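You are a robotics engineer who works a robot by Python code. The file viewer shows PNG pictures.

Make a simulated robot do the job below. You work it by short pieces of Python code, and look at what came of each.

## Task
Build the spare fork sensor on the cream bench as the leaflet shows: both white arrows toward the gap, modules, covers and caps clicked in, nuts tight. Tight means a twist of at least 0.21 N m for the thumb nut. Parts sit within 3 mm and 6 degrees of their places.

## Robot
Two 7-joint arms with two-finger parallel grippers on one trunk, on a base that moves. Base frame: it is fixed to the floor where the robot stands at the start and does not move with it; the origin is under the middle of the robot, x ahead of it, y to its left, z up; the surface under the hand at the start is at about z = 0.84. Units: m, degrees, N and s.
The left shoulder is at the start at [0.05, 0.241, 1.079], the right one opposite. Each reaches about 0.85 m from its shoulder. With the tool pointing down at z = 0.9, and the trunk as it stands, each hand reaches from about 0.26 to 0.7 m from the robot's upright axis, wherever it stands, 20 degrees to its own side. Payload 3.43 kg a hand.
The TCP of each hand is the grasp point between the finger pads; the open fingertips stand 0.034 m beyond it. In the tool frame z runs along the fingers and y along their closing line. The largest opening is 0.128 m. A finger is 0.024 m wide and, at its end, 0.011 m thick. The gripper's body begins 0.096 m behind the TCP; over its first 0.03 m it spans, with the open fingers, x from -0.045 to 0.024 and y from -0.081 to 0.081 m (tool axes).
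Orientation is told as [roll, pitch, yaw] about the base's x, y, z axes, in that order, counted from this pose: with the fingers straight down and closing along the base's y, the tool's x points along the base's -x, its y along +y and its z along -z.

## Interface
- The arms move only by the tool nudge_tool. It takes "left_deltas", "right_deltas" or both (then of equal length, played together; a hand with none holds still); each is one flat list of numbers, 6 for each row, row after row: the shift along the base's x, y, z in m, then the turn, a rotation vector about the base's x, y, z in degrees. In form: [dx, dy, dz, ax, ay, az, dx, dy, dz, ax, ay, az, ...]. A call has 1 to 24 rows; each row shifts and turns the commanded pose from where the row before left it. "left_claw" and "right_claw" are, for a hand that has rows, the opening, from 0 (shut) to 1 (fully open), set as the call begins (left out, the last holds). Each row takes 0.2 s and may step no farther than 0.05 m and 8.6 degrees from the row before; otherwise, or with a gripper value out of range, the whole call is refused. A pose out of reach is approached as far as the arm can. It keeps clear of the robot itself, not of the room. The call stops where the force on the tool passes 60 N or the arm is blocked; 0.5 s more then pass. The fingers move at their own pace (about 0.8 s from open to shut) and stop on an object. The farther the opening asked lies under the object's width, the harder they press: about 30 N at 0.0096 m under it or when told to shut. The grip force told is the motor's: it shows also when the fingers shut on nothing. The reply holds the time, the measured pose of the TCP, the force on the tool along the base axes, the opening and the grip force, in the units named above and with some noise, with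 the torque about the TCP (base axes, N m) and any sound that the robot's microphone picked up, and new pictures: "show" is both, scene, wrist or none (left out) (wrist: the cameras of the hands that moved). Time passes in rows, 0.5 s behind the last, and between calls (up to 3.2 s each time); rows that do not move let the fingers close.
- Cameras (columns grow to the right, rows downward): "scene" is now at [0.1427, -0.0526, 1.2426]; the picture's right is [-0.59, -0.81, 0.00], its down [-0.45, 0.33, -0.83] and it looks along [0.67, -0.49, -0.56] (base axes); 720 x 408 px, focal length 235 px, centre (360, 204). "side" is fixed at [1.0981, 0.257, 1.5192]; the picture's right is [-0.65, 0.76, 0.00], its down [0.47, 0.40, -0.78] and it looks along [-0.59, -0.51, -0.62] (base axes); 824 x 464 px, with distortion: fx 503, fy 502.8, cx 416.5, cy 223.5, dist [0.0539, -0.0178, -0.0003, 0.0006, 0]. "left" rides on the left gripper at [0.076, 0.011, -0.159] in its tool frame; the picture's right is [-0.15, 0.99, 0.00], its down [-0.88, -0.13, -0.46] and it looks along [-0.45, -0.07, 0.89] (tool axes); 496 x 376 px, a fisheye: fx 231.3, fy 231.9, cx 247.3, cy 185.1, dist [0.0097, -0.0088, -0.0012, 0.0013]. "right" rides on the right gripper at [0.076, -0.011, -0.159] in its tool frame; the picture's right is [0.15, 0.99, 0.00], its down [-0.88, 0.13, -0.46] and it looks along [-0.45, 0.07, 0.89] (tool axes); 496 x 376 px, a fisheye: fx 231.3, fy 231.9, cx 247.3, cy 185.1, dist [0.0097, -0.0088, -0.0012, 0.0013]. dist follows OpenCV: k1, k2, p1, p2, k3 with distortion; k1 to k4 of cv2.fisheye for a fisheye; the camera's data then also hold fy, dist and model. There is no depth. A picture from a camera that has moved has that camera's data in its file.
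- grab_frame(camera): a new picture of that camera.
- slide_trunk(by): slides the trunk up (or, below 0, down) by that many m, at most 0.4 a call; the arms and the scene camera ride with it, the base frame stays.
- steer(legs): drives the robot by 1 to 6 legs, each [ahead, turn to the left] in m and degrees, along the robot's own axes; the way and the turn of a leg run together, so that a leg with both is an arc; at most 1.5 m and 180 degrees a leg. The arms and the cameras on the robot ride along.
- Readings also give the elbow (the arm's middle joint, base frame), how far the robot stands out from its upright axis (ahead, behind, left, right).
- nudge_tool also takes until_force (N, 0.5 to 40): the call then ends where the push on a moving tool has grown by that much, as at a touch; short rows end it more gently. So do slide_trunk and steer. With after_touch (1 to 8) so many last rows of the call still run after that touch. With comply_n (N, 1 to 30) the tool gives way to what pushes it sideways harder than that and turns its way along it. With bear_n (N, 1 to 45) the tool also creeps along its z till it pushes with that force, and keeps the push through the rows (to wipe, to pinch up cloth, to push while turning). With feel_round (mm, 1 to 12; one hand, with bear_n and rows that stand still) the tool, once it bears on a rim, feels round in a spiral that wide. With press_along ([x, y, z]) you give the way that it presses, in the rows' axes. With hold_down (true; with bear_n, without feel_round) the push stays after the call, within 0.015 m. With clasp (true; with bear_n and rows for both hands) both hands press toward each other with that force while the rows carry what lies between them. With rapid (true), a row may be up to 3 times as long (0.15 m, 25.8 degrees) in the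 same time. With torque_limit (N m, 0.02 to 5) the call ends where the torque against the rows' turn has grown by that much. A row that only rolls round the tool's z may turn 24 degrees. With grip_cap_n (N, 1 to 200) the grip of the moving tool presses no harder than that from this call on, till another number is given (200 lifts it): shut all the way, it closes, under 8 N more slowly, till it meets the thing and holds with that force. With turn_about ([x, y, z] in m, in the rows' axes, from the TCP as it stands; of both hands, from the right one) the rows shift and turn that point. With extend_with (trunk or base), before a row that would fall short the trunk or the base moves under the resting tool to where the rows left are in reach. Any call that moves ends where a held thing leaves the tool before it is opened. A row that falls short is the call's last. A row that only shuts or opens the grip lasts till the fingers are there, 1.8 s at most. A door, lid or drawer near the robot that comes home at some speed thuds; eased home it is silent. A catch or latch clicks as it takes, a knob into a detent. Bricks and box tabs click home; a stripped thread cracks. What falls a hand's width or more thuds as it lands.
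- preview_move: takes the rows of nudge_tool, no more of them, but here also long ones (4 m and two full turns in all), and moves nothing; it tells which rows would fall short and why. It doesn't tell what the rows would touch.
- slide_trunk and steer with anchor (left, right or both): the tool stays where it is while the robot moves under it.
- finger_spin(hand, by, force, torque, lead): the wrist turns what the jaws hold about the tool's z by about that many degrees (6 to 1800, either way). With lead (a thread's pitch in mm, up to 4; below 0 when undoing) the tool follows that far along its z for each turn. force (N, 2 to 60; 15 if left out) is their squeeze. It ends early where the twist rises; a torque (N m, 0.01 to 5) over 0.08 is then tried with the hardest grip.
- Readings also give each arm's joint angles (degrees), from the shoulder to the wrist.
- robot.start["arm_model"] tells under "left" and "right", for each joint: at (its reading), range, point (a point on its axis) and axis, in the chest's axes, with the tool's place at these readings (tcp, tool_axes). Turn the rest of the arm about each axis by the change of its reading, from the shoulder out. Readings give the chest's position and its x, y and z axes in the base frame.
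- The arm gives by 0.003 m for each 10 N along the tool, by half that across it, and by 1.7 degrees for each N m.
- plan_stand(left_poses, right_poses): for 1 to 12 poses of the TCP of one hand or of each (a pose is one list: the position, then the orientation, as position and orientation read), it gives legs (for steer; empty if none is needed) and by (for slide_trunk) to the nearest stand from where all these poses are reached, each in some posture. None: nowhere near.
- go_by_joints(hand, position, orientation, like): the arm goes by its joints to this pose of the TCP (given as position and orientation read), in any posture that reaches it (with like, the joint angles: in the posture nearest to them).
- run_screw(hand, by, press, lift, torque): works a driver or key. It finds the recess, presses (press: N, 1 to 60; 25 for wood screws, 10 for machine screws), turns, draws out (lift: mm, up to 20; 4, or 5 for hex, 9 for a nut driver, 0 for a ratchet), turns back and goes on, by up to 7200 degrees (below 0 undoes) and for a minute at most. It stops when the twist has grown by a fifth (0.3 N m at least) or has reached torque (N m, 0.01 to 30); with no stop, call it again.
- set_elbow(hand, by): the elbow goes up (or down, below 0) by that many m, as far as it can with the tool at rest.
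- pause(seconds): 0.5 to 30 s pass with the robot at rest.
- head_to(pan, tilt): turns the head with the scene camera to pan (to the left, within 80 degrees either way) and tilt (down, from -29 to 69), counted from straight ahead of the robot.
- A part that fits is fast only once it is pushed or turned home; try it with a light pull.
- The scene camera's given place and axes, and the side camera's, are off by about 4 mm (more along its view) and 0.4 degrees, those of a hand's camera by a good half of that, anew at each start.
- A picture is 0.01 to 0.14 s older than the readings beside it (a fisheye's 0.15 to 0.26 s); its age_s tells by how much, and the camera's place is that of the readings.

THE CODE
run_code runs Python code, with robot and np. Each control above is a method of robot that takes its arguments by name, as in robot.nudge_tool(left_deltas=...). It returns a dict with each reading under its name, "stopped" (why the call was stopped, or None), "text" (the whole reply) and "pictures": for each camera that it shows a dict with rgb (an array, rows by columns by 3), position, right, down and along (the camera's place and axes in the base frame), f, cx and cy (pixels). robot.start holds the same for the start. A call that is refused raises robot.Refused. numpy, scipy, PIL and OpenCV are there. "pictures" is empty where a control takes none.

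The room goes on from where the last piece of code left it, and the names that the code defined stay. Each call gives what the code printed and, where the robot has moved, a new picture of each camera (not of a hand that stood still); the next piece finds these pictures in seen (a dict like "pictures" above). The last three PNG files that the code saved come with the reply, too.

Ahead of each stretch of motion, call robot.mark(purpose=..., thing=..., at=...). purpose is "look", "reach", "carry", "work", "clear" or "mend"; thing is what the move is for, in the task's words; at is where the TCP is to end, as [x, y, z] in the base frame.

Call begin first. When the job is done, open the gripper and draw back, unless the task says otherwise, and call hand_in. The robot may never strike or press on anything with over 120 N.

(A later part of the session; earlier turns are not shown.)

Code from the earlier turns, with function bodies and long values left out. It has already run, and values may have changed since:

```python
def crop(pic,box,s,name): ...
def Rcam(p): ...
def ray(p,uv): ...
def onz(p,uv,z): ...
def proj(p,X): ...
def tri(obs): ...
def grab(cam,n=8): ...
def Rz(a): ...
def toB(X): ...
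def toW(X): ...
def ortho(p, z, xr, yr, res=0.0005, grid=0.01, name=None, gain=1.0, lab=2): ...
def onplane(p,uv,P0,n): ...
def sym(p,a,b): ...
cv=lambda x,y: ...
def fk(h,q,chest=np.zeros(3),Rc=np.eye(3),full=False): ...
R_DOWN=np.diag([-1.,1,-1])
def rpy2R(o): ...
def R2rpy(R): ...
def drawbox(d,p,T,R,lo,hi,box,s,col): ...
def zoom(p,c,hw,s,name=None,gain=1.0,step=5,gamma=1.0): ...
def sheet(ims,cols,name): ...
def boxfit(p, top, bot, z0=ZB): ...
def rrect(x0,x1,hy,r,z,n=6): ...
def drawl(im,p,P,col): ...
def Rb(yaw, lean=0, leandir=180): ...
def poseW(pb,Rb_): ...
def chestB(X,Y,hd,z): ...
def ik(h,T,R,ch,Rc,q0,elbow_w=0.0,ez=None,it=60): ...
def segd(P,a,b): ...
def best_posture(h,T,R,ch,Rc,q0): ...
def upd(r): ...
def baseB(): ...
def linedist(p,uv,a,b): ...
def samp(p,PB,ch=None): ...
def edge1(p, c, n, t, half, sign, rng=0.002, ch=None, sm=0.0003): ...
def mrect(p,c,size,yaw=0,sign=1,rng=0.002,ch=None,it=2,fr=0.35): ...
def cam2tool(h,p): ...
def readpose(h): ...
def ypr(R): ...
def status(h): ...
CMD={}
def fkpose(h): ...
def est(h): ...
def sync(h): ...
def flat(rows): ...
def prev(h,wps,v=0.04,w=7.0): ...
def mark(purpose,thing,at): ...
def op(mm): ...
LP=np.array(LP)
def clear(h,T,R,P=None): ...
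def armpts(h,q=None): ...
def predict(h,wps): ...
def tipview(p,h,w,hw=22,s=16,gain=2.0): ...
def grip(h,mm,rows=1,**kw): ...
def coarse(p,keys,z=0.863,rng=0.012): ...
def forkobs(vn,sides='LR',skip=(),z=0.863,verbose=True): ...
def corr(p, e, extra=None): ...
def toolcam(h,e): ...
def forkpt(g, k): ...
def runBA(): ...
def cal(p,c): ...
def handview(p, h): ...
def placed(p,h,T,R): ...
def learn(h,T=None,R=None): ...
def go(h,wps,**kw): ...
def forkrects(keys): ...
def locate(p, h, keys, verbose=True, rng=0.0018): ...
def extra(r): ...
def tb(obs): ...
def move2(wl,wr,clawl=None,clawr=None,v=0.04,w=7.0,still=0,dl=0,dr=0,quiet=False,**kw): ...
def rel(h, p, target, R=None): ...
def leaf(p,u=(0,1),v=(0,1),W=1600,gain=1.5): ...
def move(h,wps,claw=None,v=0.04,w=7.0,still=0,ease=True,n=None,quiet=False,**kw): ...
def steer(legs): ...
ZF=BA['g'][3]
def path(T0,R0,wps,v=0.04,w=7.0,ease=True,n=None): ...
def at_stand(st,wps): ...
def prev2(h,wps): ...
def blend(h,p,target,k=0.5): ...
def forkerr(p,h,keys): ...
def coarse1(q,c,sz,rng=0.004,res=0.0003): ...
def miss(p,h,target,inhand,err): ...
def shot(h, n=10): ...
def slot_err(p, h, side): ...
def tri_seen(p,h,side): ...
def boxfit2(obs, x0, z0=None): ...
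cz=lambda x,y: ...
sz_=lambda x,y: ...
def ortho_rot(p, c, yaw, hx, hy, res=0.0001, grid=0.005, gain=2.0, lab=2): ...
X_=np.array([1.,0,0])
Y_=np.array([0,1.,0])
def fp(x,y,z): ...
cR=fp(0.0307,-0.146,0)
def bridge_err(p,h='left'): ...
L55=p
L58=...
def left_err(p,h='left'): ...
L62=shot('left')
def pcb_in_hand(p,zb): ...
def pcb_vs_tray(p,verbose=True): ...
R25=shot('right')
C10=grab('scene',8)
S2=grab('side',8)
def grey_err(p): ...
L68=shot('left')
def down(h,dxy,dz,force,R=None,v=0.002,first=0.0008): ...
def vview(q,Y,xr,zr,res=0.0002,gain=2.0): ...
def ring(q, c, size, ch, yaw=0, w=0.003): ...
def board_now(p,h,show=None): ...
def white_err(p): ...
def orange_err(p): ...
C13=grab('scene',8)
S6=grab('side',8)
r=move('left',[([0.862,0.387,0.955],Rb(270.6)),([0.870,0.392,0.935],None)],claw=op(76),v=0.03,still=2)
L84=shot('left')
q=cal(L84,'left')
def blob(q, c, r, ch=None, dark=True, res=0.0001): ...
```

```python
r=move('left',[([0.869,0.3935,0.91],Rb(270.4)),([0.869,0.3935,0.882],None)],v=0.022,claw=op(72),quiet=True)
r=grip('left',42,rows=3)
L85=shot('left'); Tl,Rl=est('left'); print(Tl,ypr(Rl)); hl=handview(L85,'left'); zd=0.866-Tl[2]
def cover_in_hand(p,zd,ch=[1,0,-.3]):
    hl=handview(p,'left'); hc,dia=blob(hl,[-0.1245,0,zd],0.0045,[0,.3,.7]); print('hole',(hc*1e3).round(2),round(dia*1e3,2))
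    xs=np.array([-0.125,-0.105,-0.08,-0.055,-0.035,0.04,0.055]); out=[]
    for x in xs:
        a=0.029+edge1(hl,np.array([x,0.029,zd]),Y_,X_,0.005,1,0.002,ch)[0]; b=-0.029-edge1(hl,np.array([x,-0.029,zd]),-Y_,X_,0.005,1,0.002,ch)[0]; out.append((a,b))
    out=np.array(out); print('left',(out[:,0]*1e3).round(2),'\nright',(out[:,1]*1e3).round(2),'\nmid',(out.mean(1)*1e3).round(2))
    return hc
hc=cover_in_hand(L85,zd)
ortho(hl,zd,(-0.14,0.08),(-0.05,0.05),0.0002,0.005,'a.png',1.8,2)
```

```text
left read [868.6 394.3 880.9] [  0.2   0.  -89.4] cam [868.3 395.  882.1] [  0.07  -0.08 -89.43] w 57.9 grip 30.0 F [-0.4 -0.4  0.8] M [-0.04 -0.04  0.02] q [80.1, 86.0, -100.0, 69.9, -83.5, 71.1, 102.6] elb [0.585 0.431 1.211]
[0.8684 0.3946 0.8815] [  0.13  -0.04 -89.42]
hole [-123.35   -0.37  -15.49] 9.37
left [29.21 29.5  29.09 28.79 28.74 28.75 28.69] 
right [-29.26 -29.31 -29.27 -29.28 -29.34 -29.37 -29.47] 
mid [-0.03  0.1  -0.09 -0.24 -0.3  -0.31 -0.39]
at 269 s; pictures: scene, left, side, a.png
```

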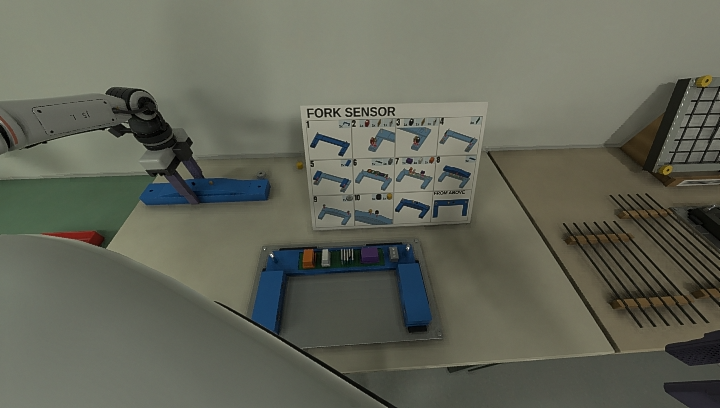

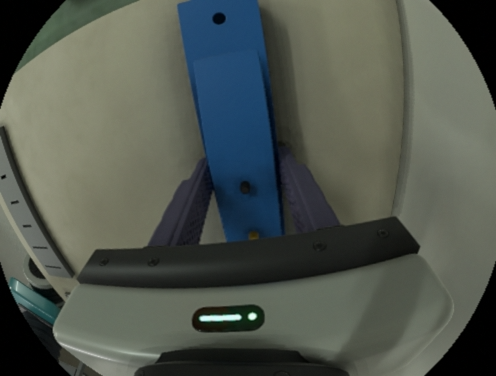

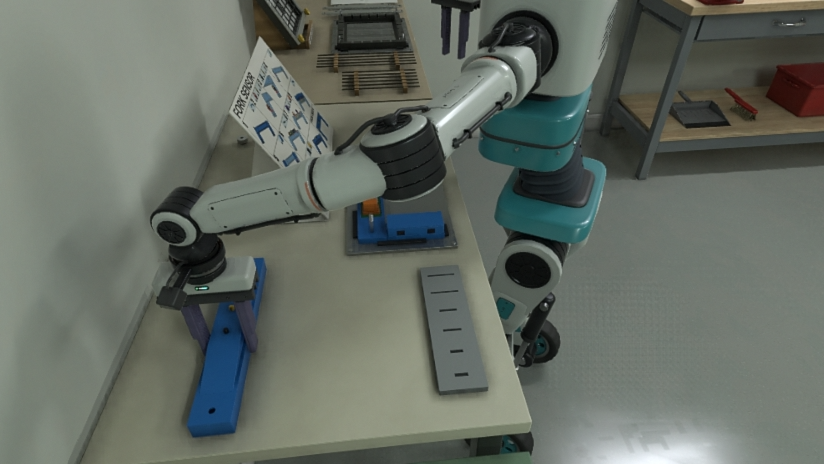

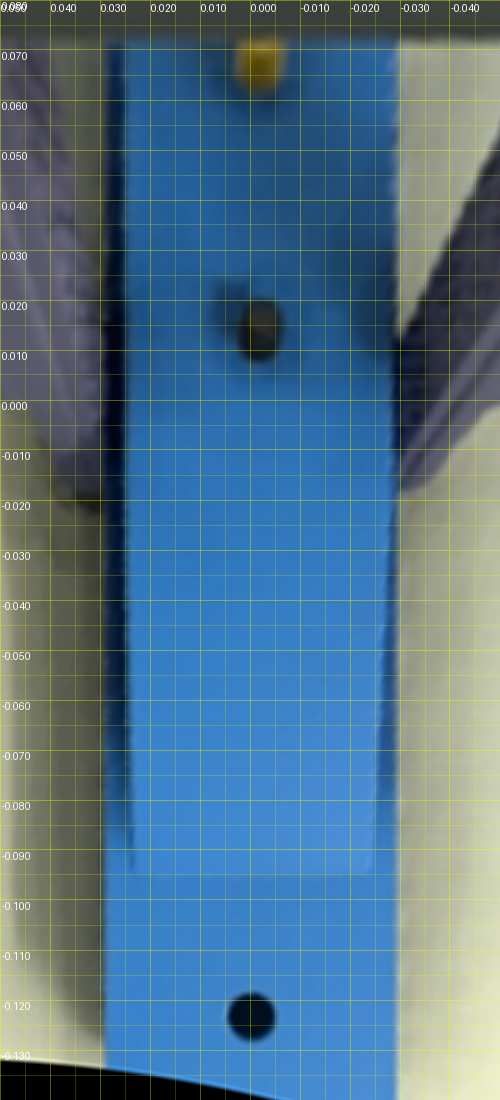

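```python
ims=[]
for p,h,c in((L55,'left',(0.6368,-0.165)),(L68,'left',(0.6368,-0.165)),(R25,'right',(0.6368,-0.165)),(L62,'left',(0.634,0.133)),(L58,'left',(0.634,0.133)),(R25,'right',(0.634,0.133))):
    ims.append(ortho_rot(cal(p,h),[c[0],c[1],0.903],0,0.012,0.012,0.00006,0.002,1.6,2))
sheet(ims,3,'a.png')
# carry path
def cover_pts(T,R):
    P=np.array([[x,y,z] for x in np.linspace(-0.1435,0.1955,12) for y in(-.029,.029) for z in(-0.0425,-0.0155)]); return T+(R@R_DOWN@P.T).T
Tc=CMD['left'][0].copy(); tg=np.array([0.6365,-0.0415])
wps=[(Tc+[0,0,0.03],None),([0.84,0.38,0.96],Rb(258)),([0.745,0.32,0.968],Rb(180)),([0.66,0.24,0.968],Rb(103)),([0.638,0.10,0.968],Rb(90.7)),([tg[0],tg[1]+0.015,0.965],None),([tg[0],tg[1],0.952],None)]
rows,pq=path(*CMD['left'],wps,0.04,7)
for a,b in pq:
    P=cover_pts(a,b); print(a.round(3),round(ypr(b)[2]),'leaflet',round(1000*np.linalg.norm(P[:,None]-LP[None],axis=2).min()),'X',P[:,0].min().round(3),P[:,0].max().round(3),'z',P[:,2].min().round(3))
```

```text
[0.869 0.394 0.907] -90 leaflet 156 X 0.839 0.899 z 0.864
[0.858 0.389 0.942] -96 leaflet 140 X 0.81 0.901 z 0.899
[0.839 0.38  0.96 ] -102 leaflet 127 X 0.769 0.898 z 0.918
[0.828 0.373 0.962] -109 leaflet 119 X 0.735 0.903 z 0.919
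[0.817 0.368 0.963] -116 leaflet 121 X 0.704 0.907 z 0.921
[0.808 0.362 0.964] -123 leaflet 130 X 0.676 0.911 z 0.922
[0.799 0.357 0.965] -130 leaflet 147 X 0.65 0.914 z 0.923
[0.791 0.352 0.966] -137 leaflet 167 X 0.628 0.916 z 0.924
[0.783 0.347 0.967] -144 leaflet 190 X 0.608 0.917 z 0.924
[0.776 0.342 0.967] -151 leaflet 211 X 0.59 0.916 z 0.925
[0.769 0.337 0.968] -158 leaflet 227 X 0.576 0.913 z 0.925
[0.761 0.332 0.968] -165 leaflet 235 X 0.565 0.907 z 0.925
[0.754 0.327 0.968] -172 leaflet 238 X 0.556 0.9 z 0.925
[0.746 0.321 0.968] -179 leaflet 232 X 0.55 0.89 z 0.925
[0.738 0.315 0.968] 174 leaflet 218 X 0.54 0.884 z 0.926
[0.73  0.31  0.968] 167 leaflet 198 X 0.533 0.876 z 0.926
[0.722 0.305 0.968] 160 leaflet 174 X 0.528 0.866 z 0.926
[0.714 0.3   0.968] 153 leaflet 152 X 0.526 0.855 z 0.926
[0.706 0.294 0.968] 146 leaflet 131 X 0.527 0.841 z 0.926
[0.698 0.289 0.968] 139 leaflet 113 X 0.531 0.825 z 0.926
[0.69  0.282 0.968] 132 leaflet 97 X 0.538 0.808 z 0.926
[0.683 0.274 0.968] 125 leaflet 86 X 0.546 0.789 z 0.926
[0.675 0.265 0.968] 118 leaflet 83 X 0.558 0.768 z 0.926
[0.668 0.255 0.968] 111 leaflet 76 X 0.57 0.747 z 0.926
[0.661 0.242 0.968] 104 leaflet 68 X 0.585 0.724 z 0.926
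[0.654 0.22  0.968] 100 leaflet 64 X 0.591 0.708 z 0.926
[0.646 0.179 0.968] 97 leaflet 74 X 0.595 0.691 z 0.926
[0.64  0.132 0.968] 93 leaflet 86 X 0.6 0.677 z 0.926
[0.638 0.089 0.968] 91 leaflet 94 X 0.606 0.669 z 0.925
[0.637 0.047 0.968] 91 leaflet 94 X 0.606 0.668 z 0.925
[0.637 0.006 0.967] 91 leaflet 94 X 0.605 0.667 z 0.924
[ 0.636 -0.03   0.964] 91 leaflet 93 X 0.605 0.667 z 0.921
[ 0.636 -0.041  0.952] 91 leaflet 87 X 0.605 0.667 z 0.91
at 269 s; pictures: a.png
```

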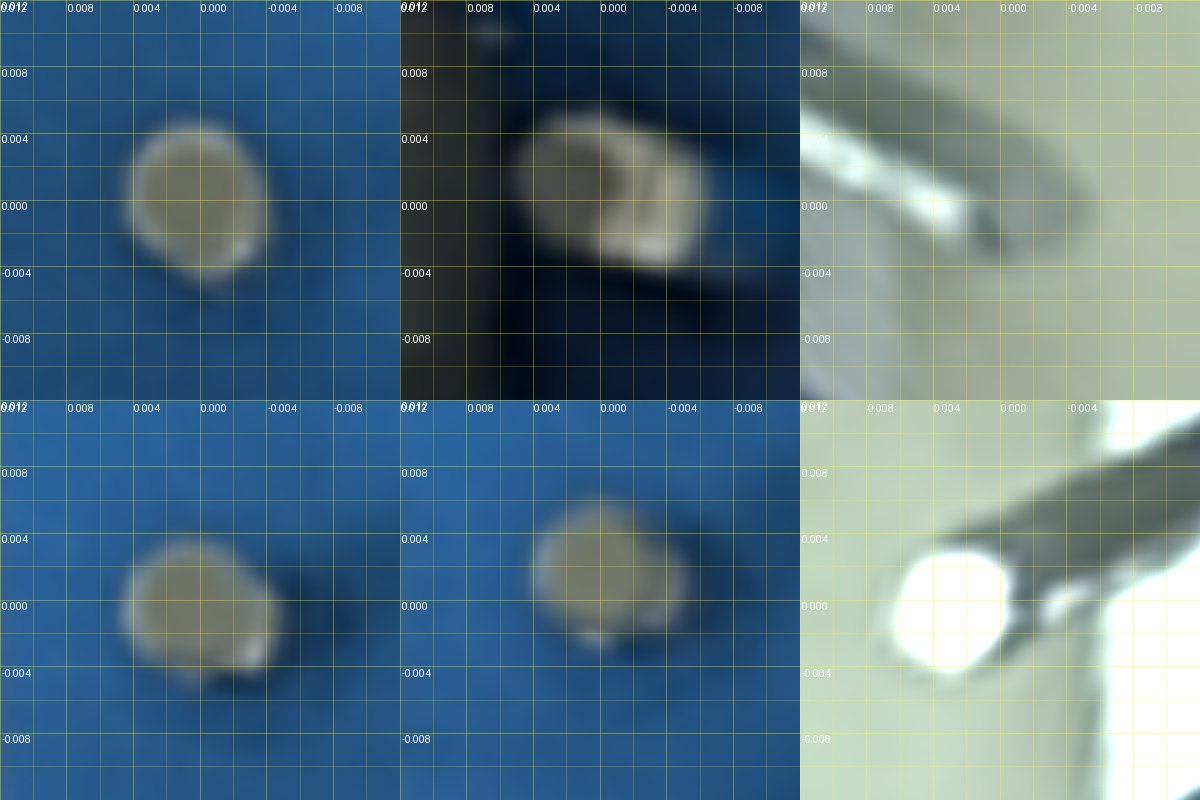

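```python
tg=np.array([0.6356,-0.0415])
mark('carry','bridge cover',[tg[0],tg[1],0.903])
wps=[(Tc+[0,0,0.03],None),([0.84,0.38,0.96],Rb(258)),([0.745,0.32,0.97],Rb(180)),([0.66,0.24,0.97],Rb(103)),([0.638,0.10,0.97],Rb(90.8)),([tg[0],tg[1]+0.015,0.967],None),([tg[0],tg[1],0.9535],None)]
r=move('left',wps,v=0.035,still=3)
L86=shot('left'); hc=cover_in_hand(L86,zd); C14=grab('scene',8); S7=grab('side',8)
q=cal(L86,'left'); ortho(q,0.8815,(0.47,0.70),(-0.21,-0.09),0.0002,0.005,'a.png',1.8,2)
sheet([zoom(C14,(335,252),(90,28),8,gain=2.0),zoom(S7,(372,185),(40,60),6,gain=1.8)],1,'b.png')
```

```text
cmd [635.6 -41.5 953.5] [ 0.   0.  90.8] rows 38
left read [635.9 -39.7 953.4] [ 0.1  0.2 90.7] cam [636.6 -41.2 955.1] [ 0.2   0.3  90.78] w 57.9 grip 30.1 F [-0.2 -0.8 -2.1] M [-0.04 -0.01  0.02] q [87.2, 45.6, -93.4, 122.6, -94.5, 86.2, 17.2] elb [0.703 0.255 1.208]
hole [-123.72    0.02  -15.49] 9.54
left [28.26 28.   28.84 28.8  28.75 28.65 28.56] 
right [-29.36 -29.38 -29.26 -29.33 -29.39 -29.37 -29.44] 
mid [-0.55 -0.69 -0.21 -0.26 -0.32 -0.36 -0.44]
at 277 s; pictures: scene, left, side, a.png, b.png
```

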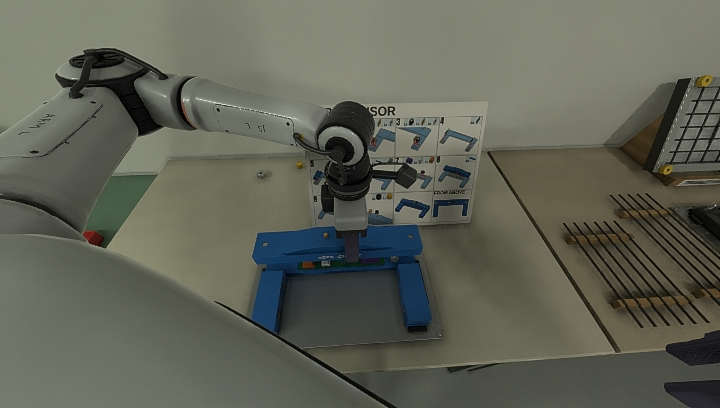

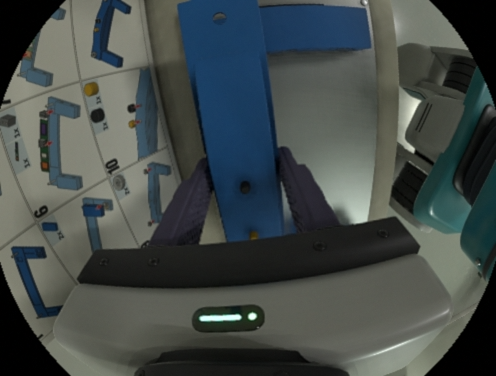

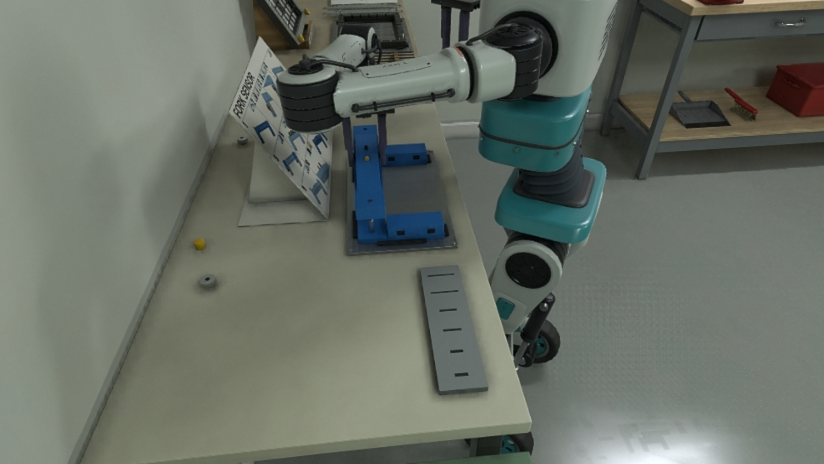

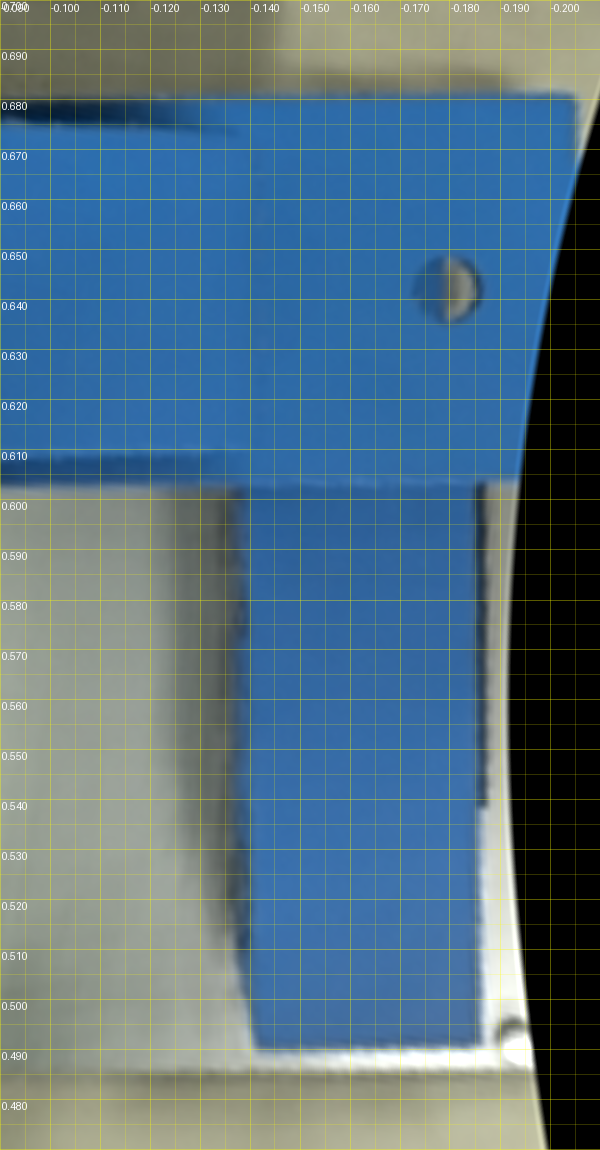

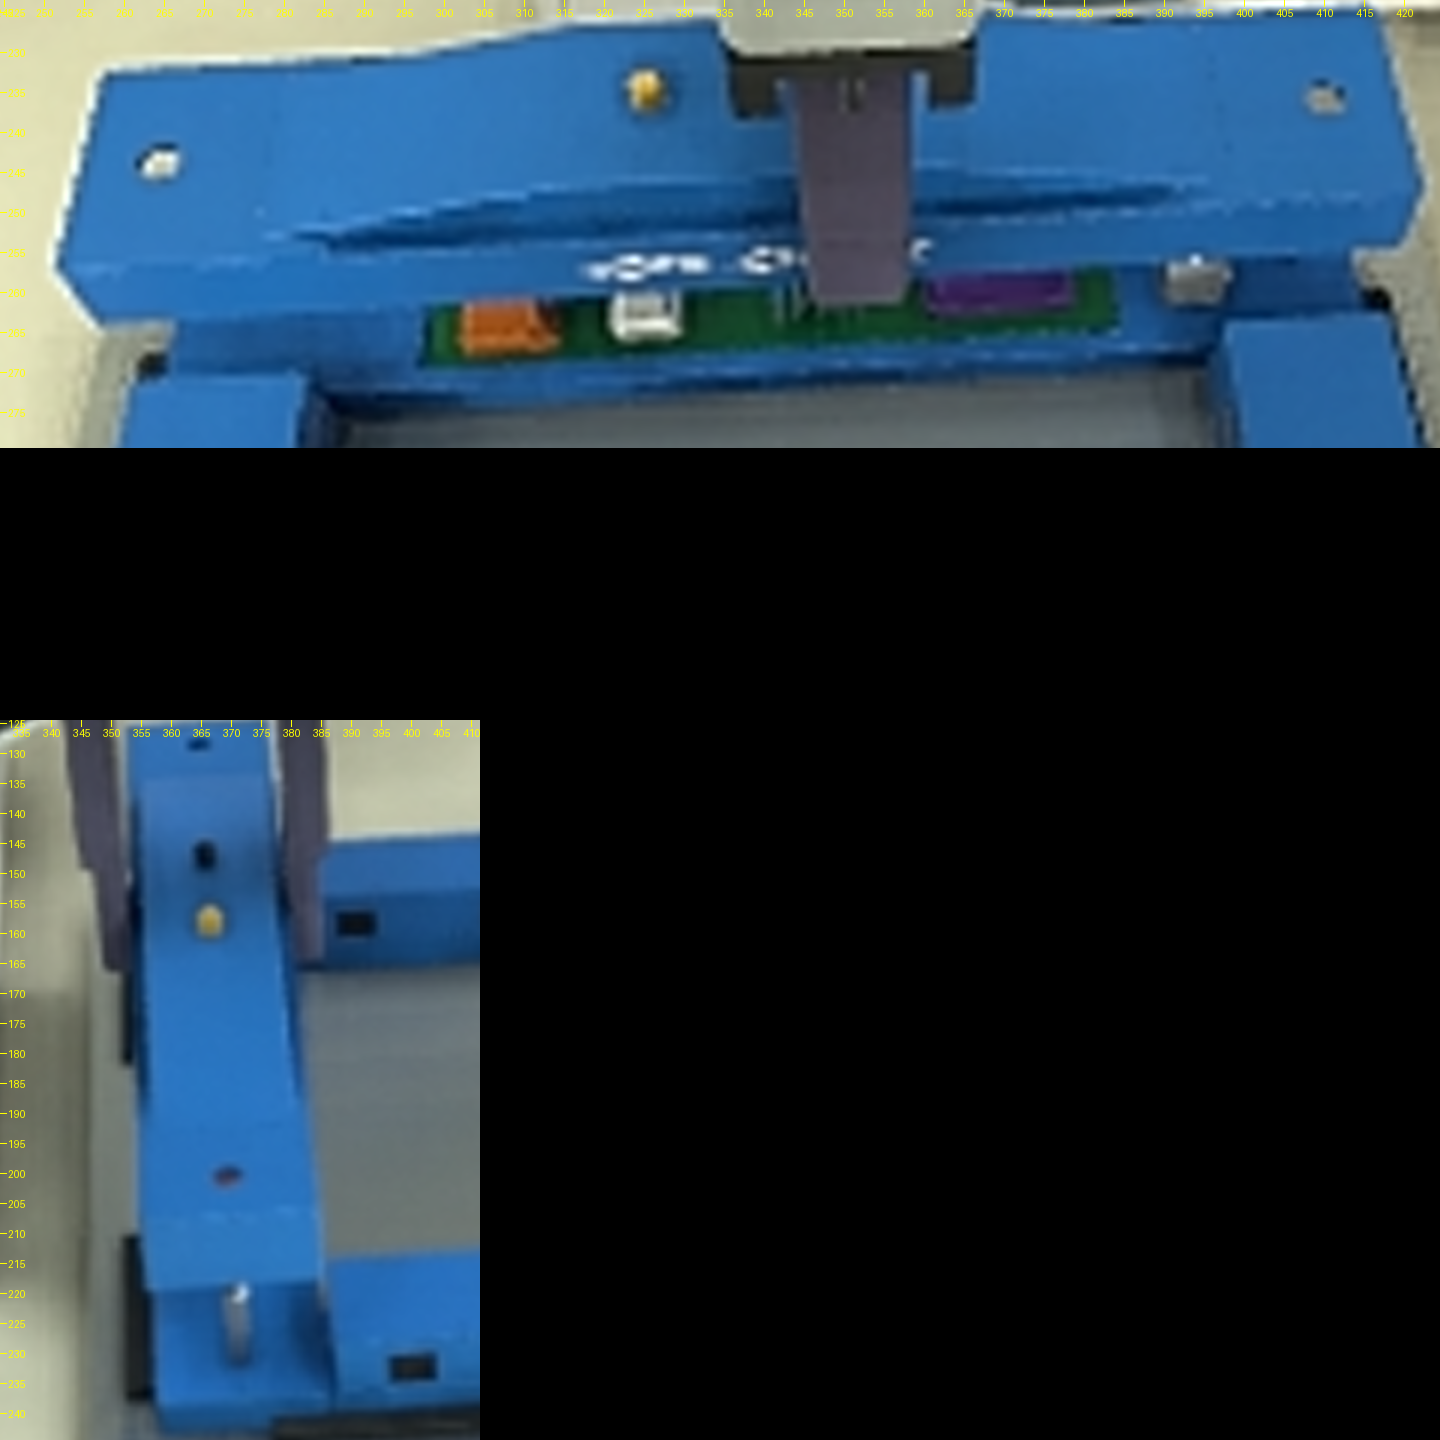

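```python
hn=np.array([-0.1234,-0.0002,zd]); hf=np.array([0.1748,-0.0005,zd])
def holes_vs_studs(p):
    q=cal(p,'left'); ch=[.6,0,-1]; zc=0.882; fy=np.radians(0.65); ex=Rz(fy)@[1.,0,0]; ey=Rz(fy)@[0,1.,0]; c=np.r_[cR[:2],zc]
    xs=np.array([-0.05,-0.035,-0.02,0.005,0.02,0.035,0.047])
    ou=np.array([-edge1(q,c+ex*x-ey*0.023,-ey,ex,0.004,1,0.003,ch)[0] for x in xs])
    tip=np.mean([-edge1(q,c-ex*0.058+ey*y,-ex,ey,0.005,1,0.003,ch)[0] for y in(-0.01,0.01)])
    zb_=ZF-0.015
    print('outer',(ou*1e3).round(2),'tip',round(tip*1e3,2))
    k=np.polyfit(xs,ou,1); print('yaw from edge',round(0.65+np.degrees(k[0]),2))
    sR=c+ex*(0.0891+tip)+ey*(-0.003+np.mean(ou)); sL=sR+ey*0.298
    T,R=cam2tool('left',p); a=T+R@R_DOWN@hn; b=T+R@R_DOWN@hf
    print('right stud-hole',((sR-a)*1e3).round(2),'left',((sL-b)*1e3).round(2),ypr(R),sR.round(4),sL.round(4))
    return sR,sL,a,b
sR,sL,a,b=holes_vs_studs(L86)
# side camera: left stud and the holes
qs=cal(S7,'side'); qc=cal(C14,'scene')
print('holes by side+scene',tb([(qs,(369.4,200.3)),(qc,(264.0,243.5))]),tb([(qs,(364.6,128.3)),(qc,(410.2,235.5))]),a.round(4),b.round(4))
sheet([zoom(S7,(370,212),(18,24),18,gain=1.8),zoom(L86,(220,18),(18,18),18,gain=2.2)],2,'a.png')
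```

```text
outer [ 1.27  1.1   1.   -0.53 -0.46 -0.61 -0.58] tip -3.18
yaw from edge -0.66
right stud-hole [ -4.01   0.06 -57.28] left [ -3.84  -0.14 -55.98] [ 0.15  0.25 90.74] [ 0.634  -0.1639  0.882 ] [0.6306 0.1341 0.882 ]
holes by side+scene (array([634.4, 135.6, 941.2]), np.float64(0.0)) (array([ 638.4, -162.5,  942. ]), np.float64(0.0)) [ 0.638  -0.1639  0.9393] [0.6344 0.1342 0.938 ]
at 277 s; pictures: a.png
```

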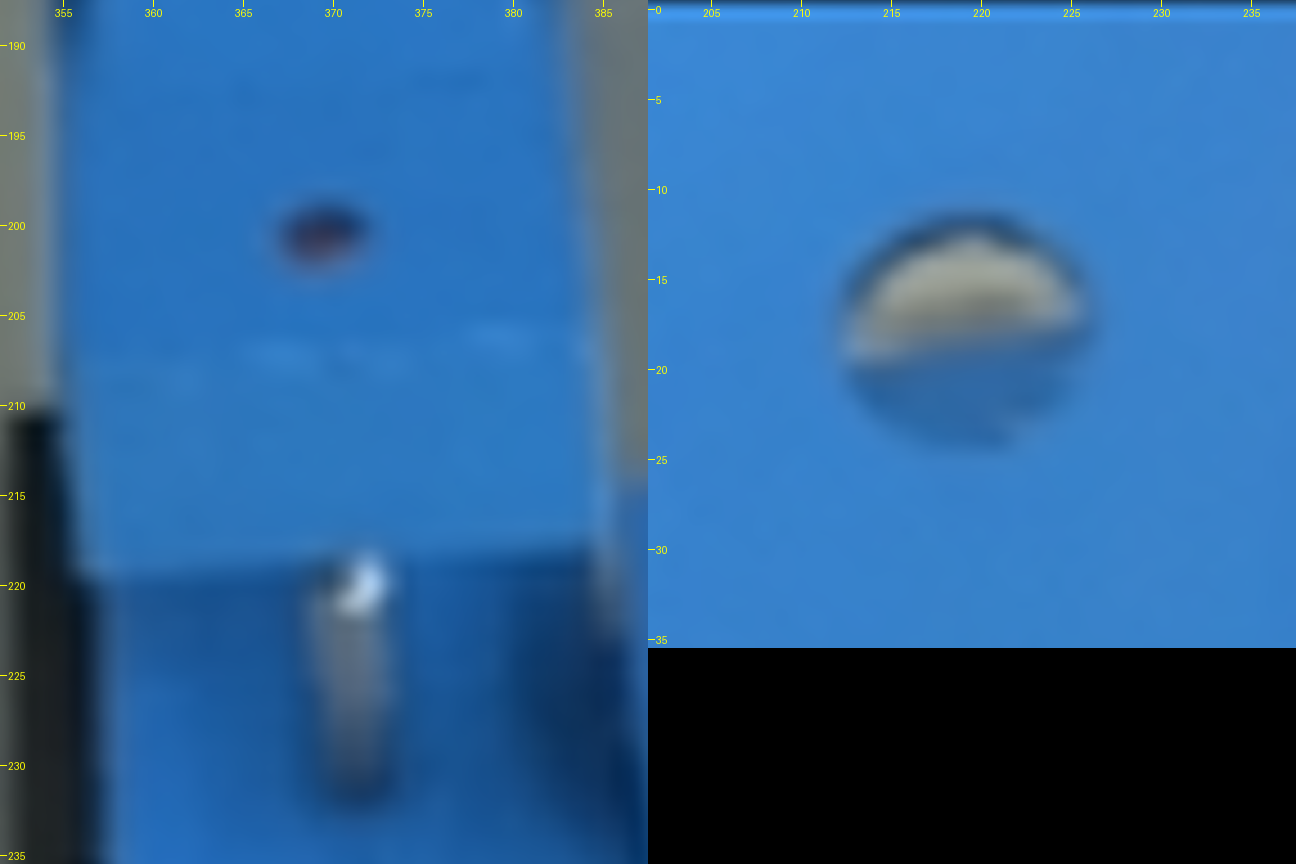

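```python
T=CMD['left'][0].copy()
r=down('left',np.array([-0.0005,-0.0003]),T[2]-0.927,4,R=Rb(90.75),v=0.005,first=0.003)
r=move('left',[(CMD['left'][0]+[0,0,-0.0001],None)],still=1,quiet=True) if False else r
L87=shot('left'); S8=grab('side',8); C15=grab('scene',8); q=cal(L87,'left'); T,R=est('left'); a=T+R@R_DOWN@hn; b=T+R@R_DOWN@hf; print(a,b)
sheet([ortho_rot(q,a,0,0.01,0.01,0.00004,0.002,2.0),ortho_rot(q,[a[0],a[1],0.905],0,0.01,0.01,0.00004,0.002,2.0),zoom(S8,(370,213),(14,14),18,gain=1.8),ortho(q,0.882,(0.48,0.62),(-0.20,-0.12),0.00028,0.005,None,1.6,2)],2,'a.png')
sheet([zoom(C15,(335,256),(90,28),8,gain=2.0)],1,'b.png')
```

```text
cmd [635.1 -41.8 927. ] [ 0.    0.   90.75] rows 6
left read [635.6 -43.3 925.2] [ 0.1  0.2 90.7] cam [634.7 -42.5 927.2] [ 0.22  0.19 90.66] w 57.9 grip 30.0 F [-0.2 -0.5 -2.6] M [-0.08 -0.01 -0.02] q [84.9, 44.6, -96.6, 121.4, -98.3, 83.0, 17.5] elb [0.703 0.248 1.201]
[ 0.6368 -0.1664  0.9111] [0.6335 0.1318 0.9101]
at 279 s; pictures: scene, left, side, a.png, b.png
```

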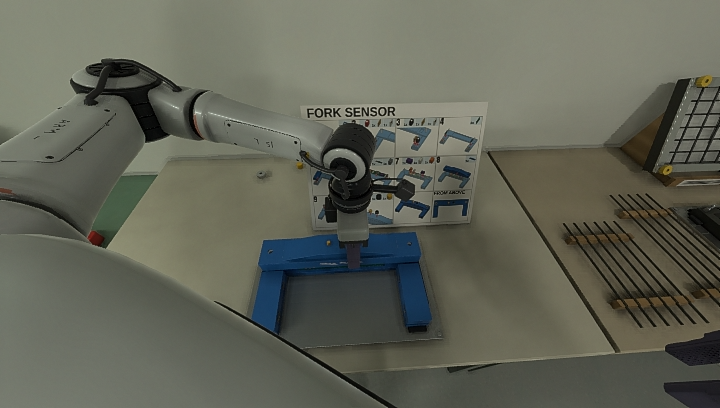

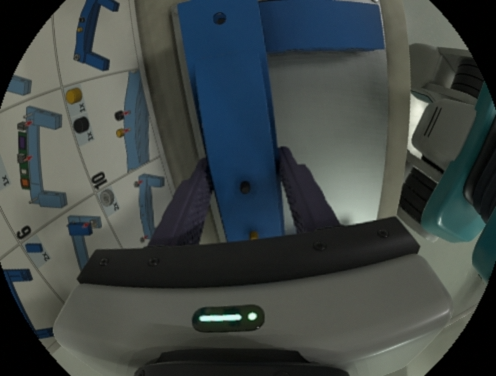

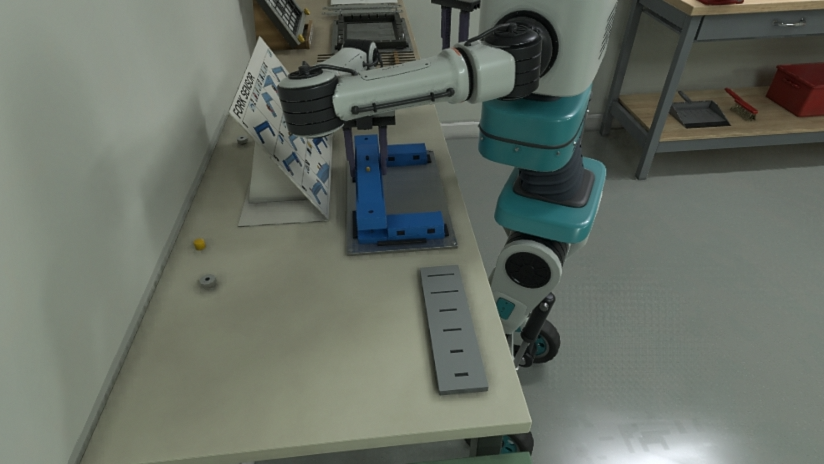

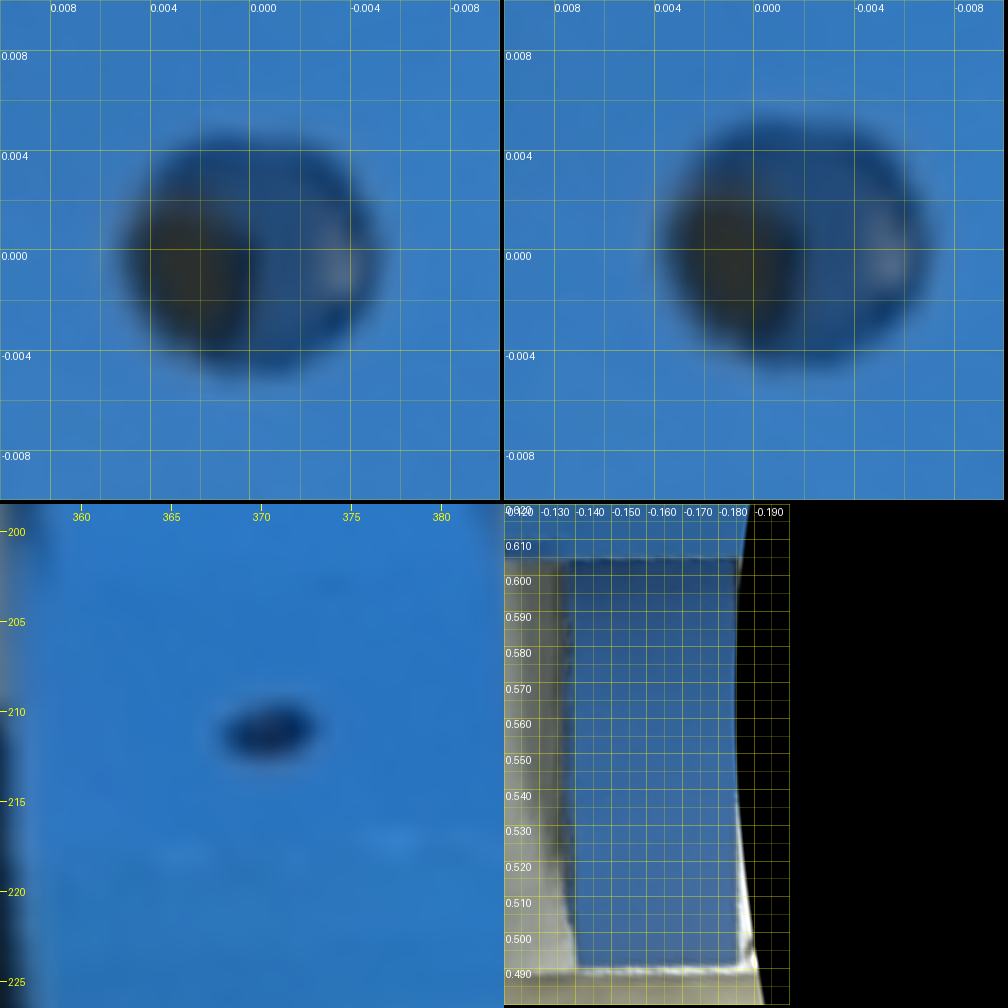

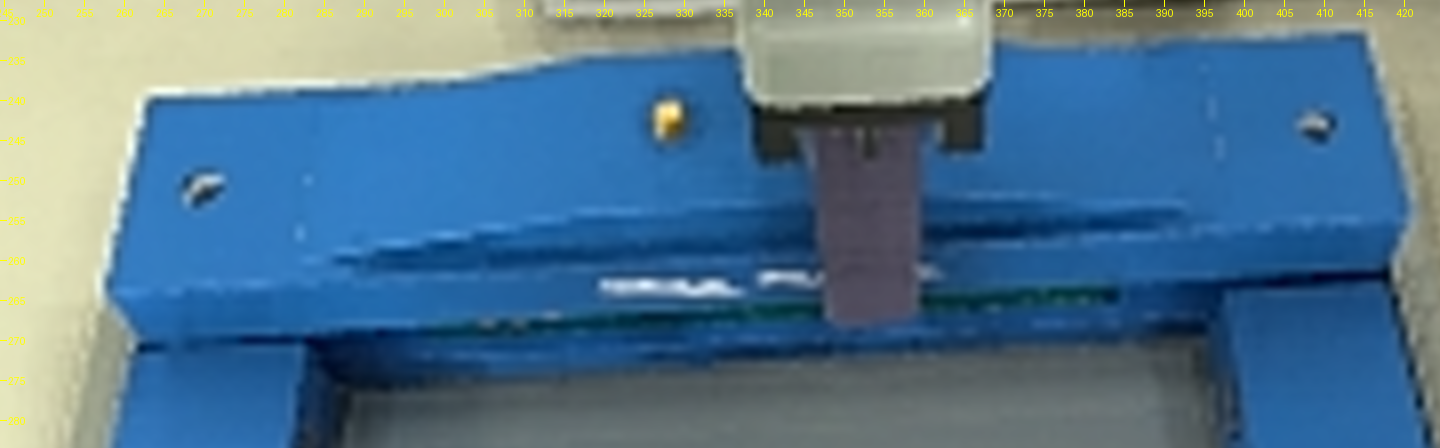

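```python
T=CMD['left'][0].copy()
r=move('left',[(T+[0,0.0016,-0.001],None)],v=0.002,still=3,ease=False)
L88=shot('left'); S9=grab('side',8); q=cal(L88,'left'); T,R=est('left'); a=T+R@R_DOWN@hn; b=T+R@R_DOWN@hf; print(a,b)
sheet([ortho_rot(q,[a[0],a[1],0.905],0,0.01,0.01,0.00004,0.002,2.5),zoom(S9,(370,213),(14,14),18,gain=1.8)],2,'a.png')
```

```text
cmd [635.1 -40.2 926. ] [ 0.    0.   90.75] rows 4
left read [633.1 -39.9 925.9] [ 0.1 -0.2 90.6] cam [633.9 -40.2 925.3] [ 0.09 -0.22 90.76] w 57.9 grip 29.7 F [-0.4  0.7 -1.7] M [-0.06 -0.04 -0.02] q [84.9, 44.6, -96.7, 121.6, -98.3, 83.3, 17.6] elb [0.703 0.248 1.201]
[ 0.6352 -0.1634  0.9096] [0.6319 0.1348 0.9107]
at 280 s; pictures: scene, side, a.png
```

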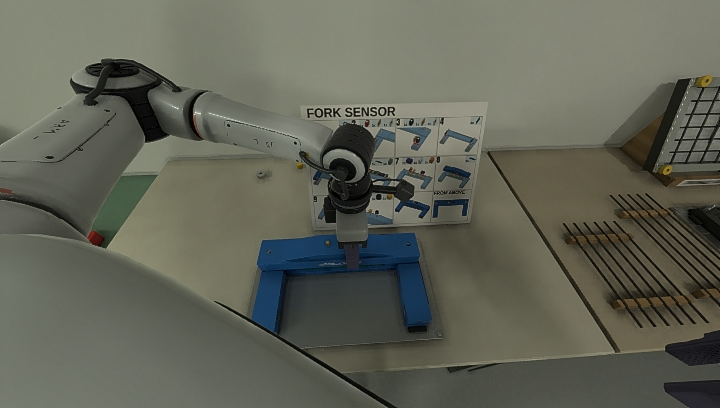

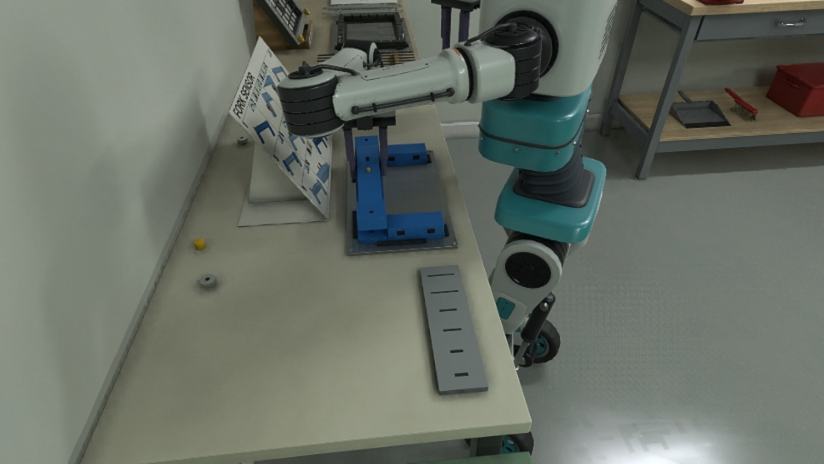

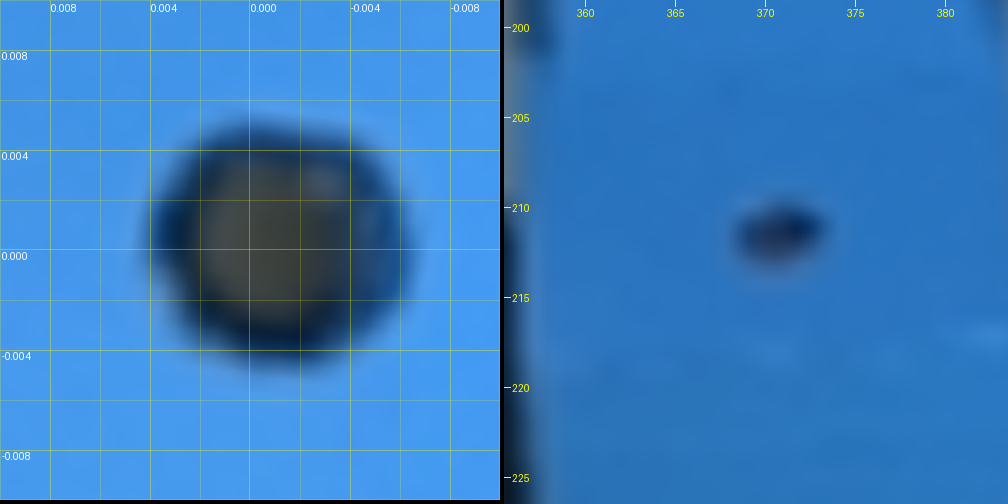

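```python
mark('work','bridge cover',[0.6355,-0.0406,0.903])
r=down('left',np.array([0.0004,-0.0003]),0.031,7,v=0.003,first=0.0008)
L89=shot('left'); S10=grab('side',8); C16=grab('scene',8); q=cal(L89,'left'); T,R=est('left'); a=T+R@R_DOWN@hn; b=T+R@R_DOWN@hf; print(a,b)
sheet([zoom(L89,(220,22),(22,22),12,gain=2.2),zoom(S10,(372,225),(22,22),12,gain=1.8)],2,'a.png')
sheet([zoom(C16,(335,256),(90,28),8,gain=2.0)],1,'b.png')
```

```text
["stopped in row 10 (left hand): the force on the tool changed by as much as was asked; the commanded pose now lies on the row's line, as far along as the tool got"]
cmd [635.4 -41.8 905.7] [-0.01 -0.12 90.67] rows 11
left read [635.8 -41.8 906.1] [ 0.  -0.1 90.6] cam [635.1 -41.8 905.3] [-0.02 -0.14 90.74] w 57.9 grip 29.9 F [ 0.2 -0.2 -1.9] M [-0.02 -0.03  0.02] q [82.5, 44.2, -98.0, 120.5, -101.4, 81.5, 17.6] elb [0.703 0.246 1.189]
[ 0.6371 -0.1652  0.8899] [0.6339 0.133  0.8906]
at 282 s; pictures: scene, left, side, a.png, b.png
```

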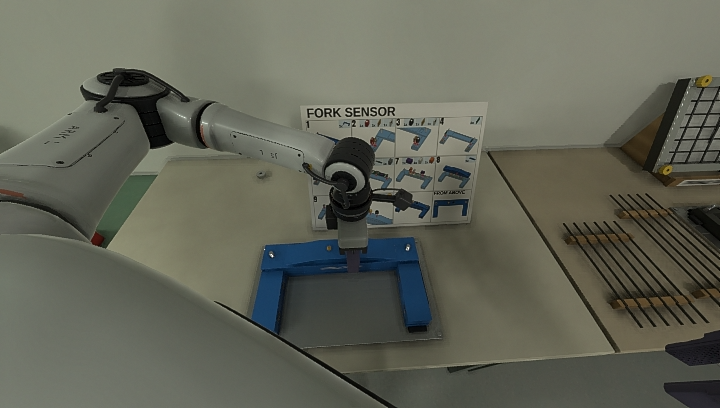

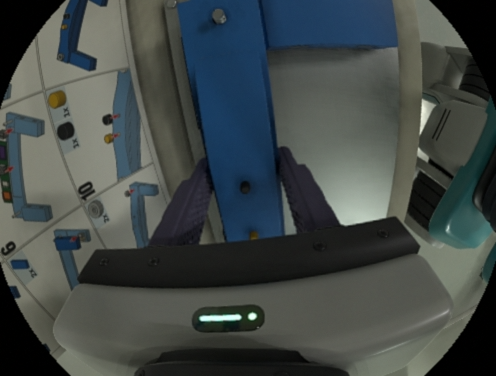

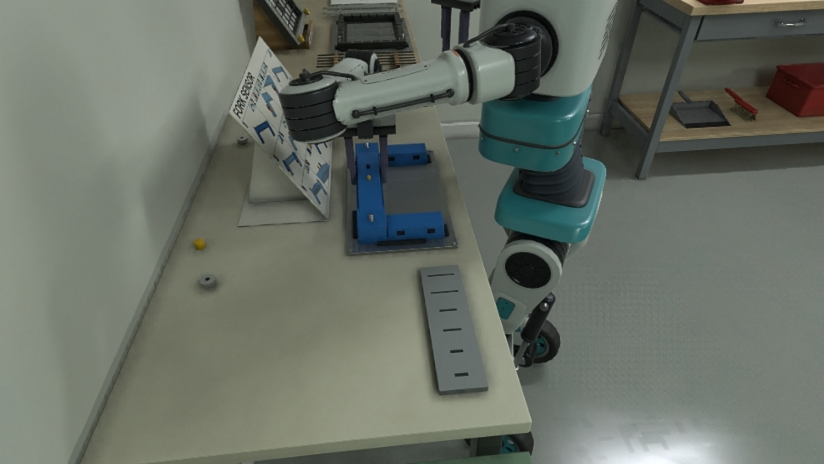

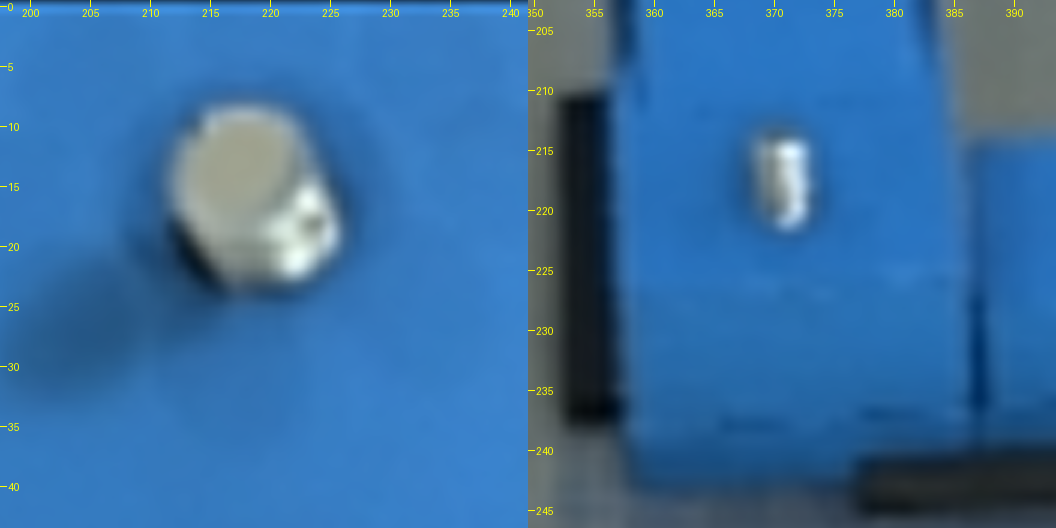

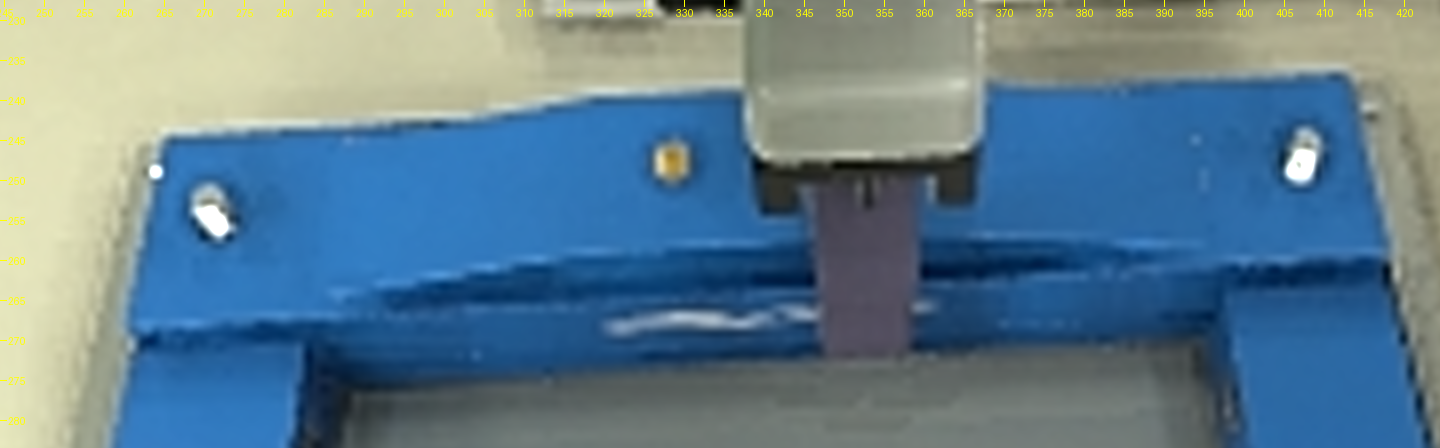

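```python
r=down('left',np.array([0.0,-0.0004]),0.016,22,v=0.003,first=0.0008)
L90=shot('left'); S11=grab('side',8); C17=grab('scene',8); T,R=est('left'); print(T)
sheet([zoom(S10,(372,225),(22,22),12,gain=1.8),zoom(S11,(372,225),(22,22),12,gain=1.8),zoom(L89,(220,22),(22,22),12,gain=2.2),zoom(L90,(220,22),(22,22),12,gain=2.2)],2,'a.png')
sheet([zoom(C17,(335,256),(90,28),8,gain=2.0)],1,'b.png')
```

```text
["stopped in row 6 (left hand): the force on the tool changed by as much as was asked; the commanded pose now lies on the row's line, as far along as the tool got"]
cmd [635.6 -41.8 904.2] [ 0.07 -0.02 90.74] rows 6
left read [635.9 -41.  904. ] [ 0.1  0.  90.7] cam [635.4 -42.6 904.4] [ 0.03 -0.04 90.78] w 57.9 grip 30.3 F [-0.9  0.7  0.1] M [-0.01 -0.04  0.03] q [82.2, 44.2, -97.9, 120.4, -101.6, 81.5, 17.4] elb [0.706 0.251 1.188]
[ 0.6356 -0.0418  0.9042]
at 284 s; pictures: scene, side, a.png, b.png
```

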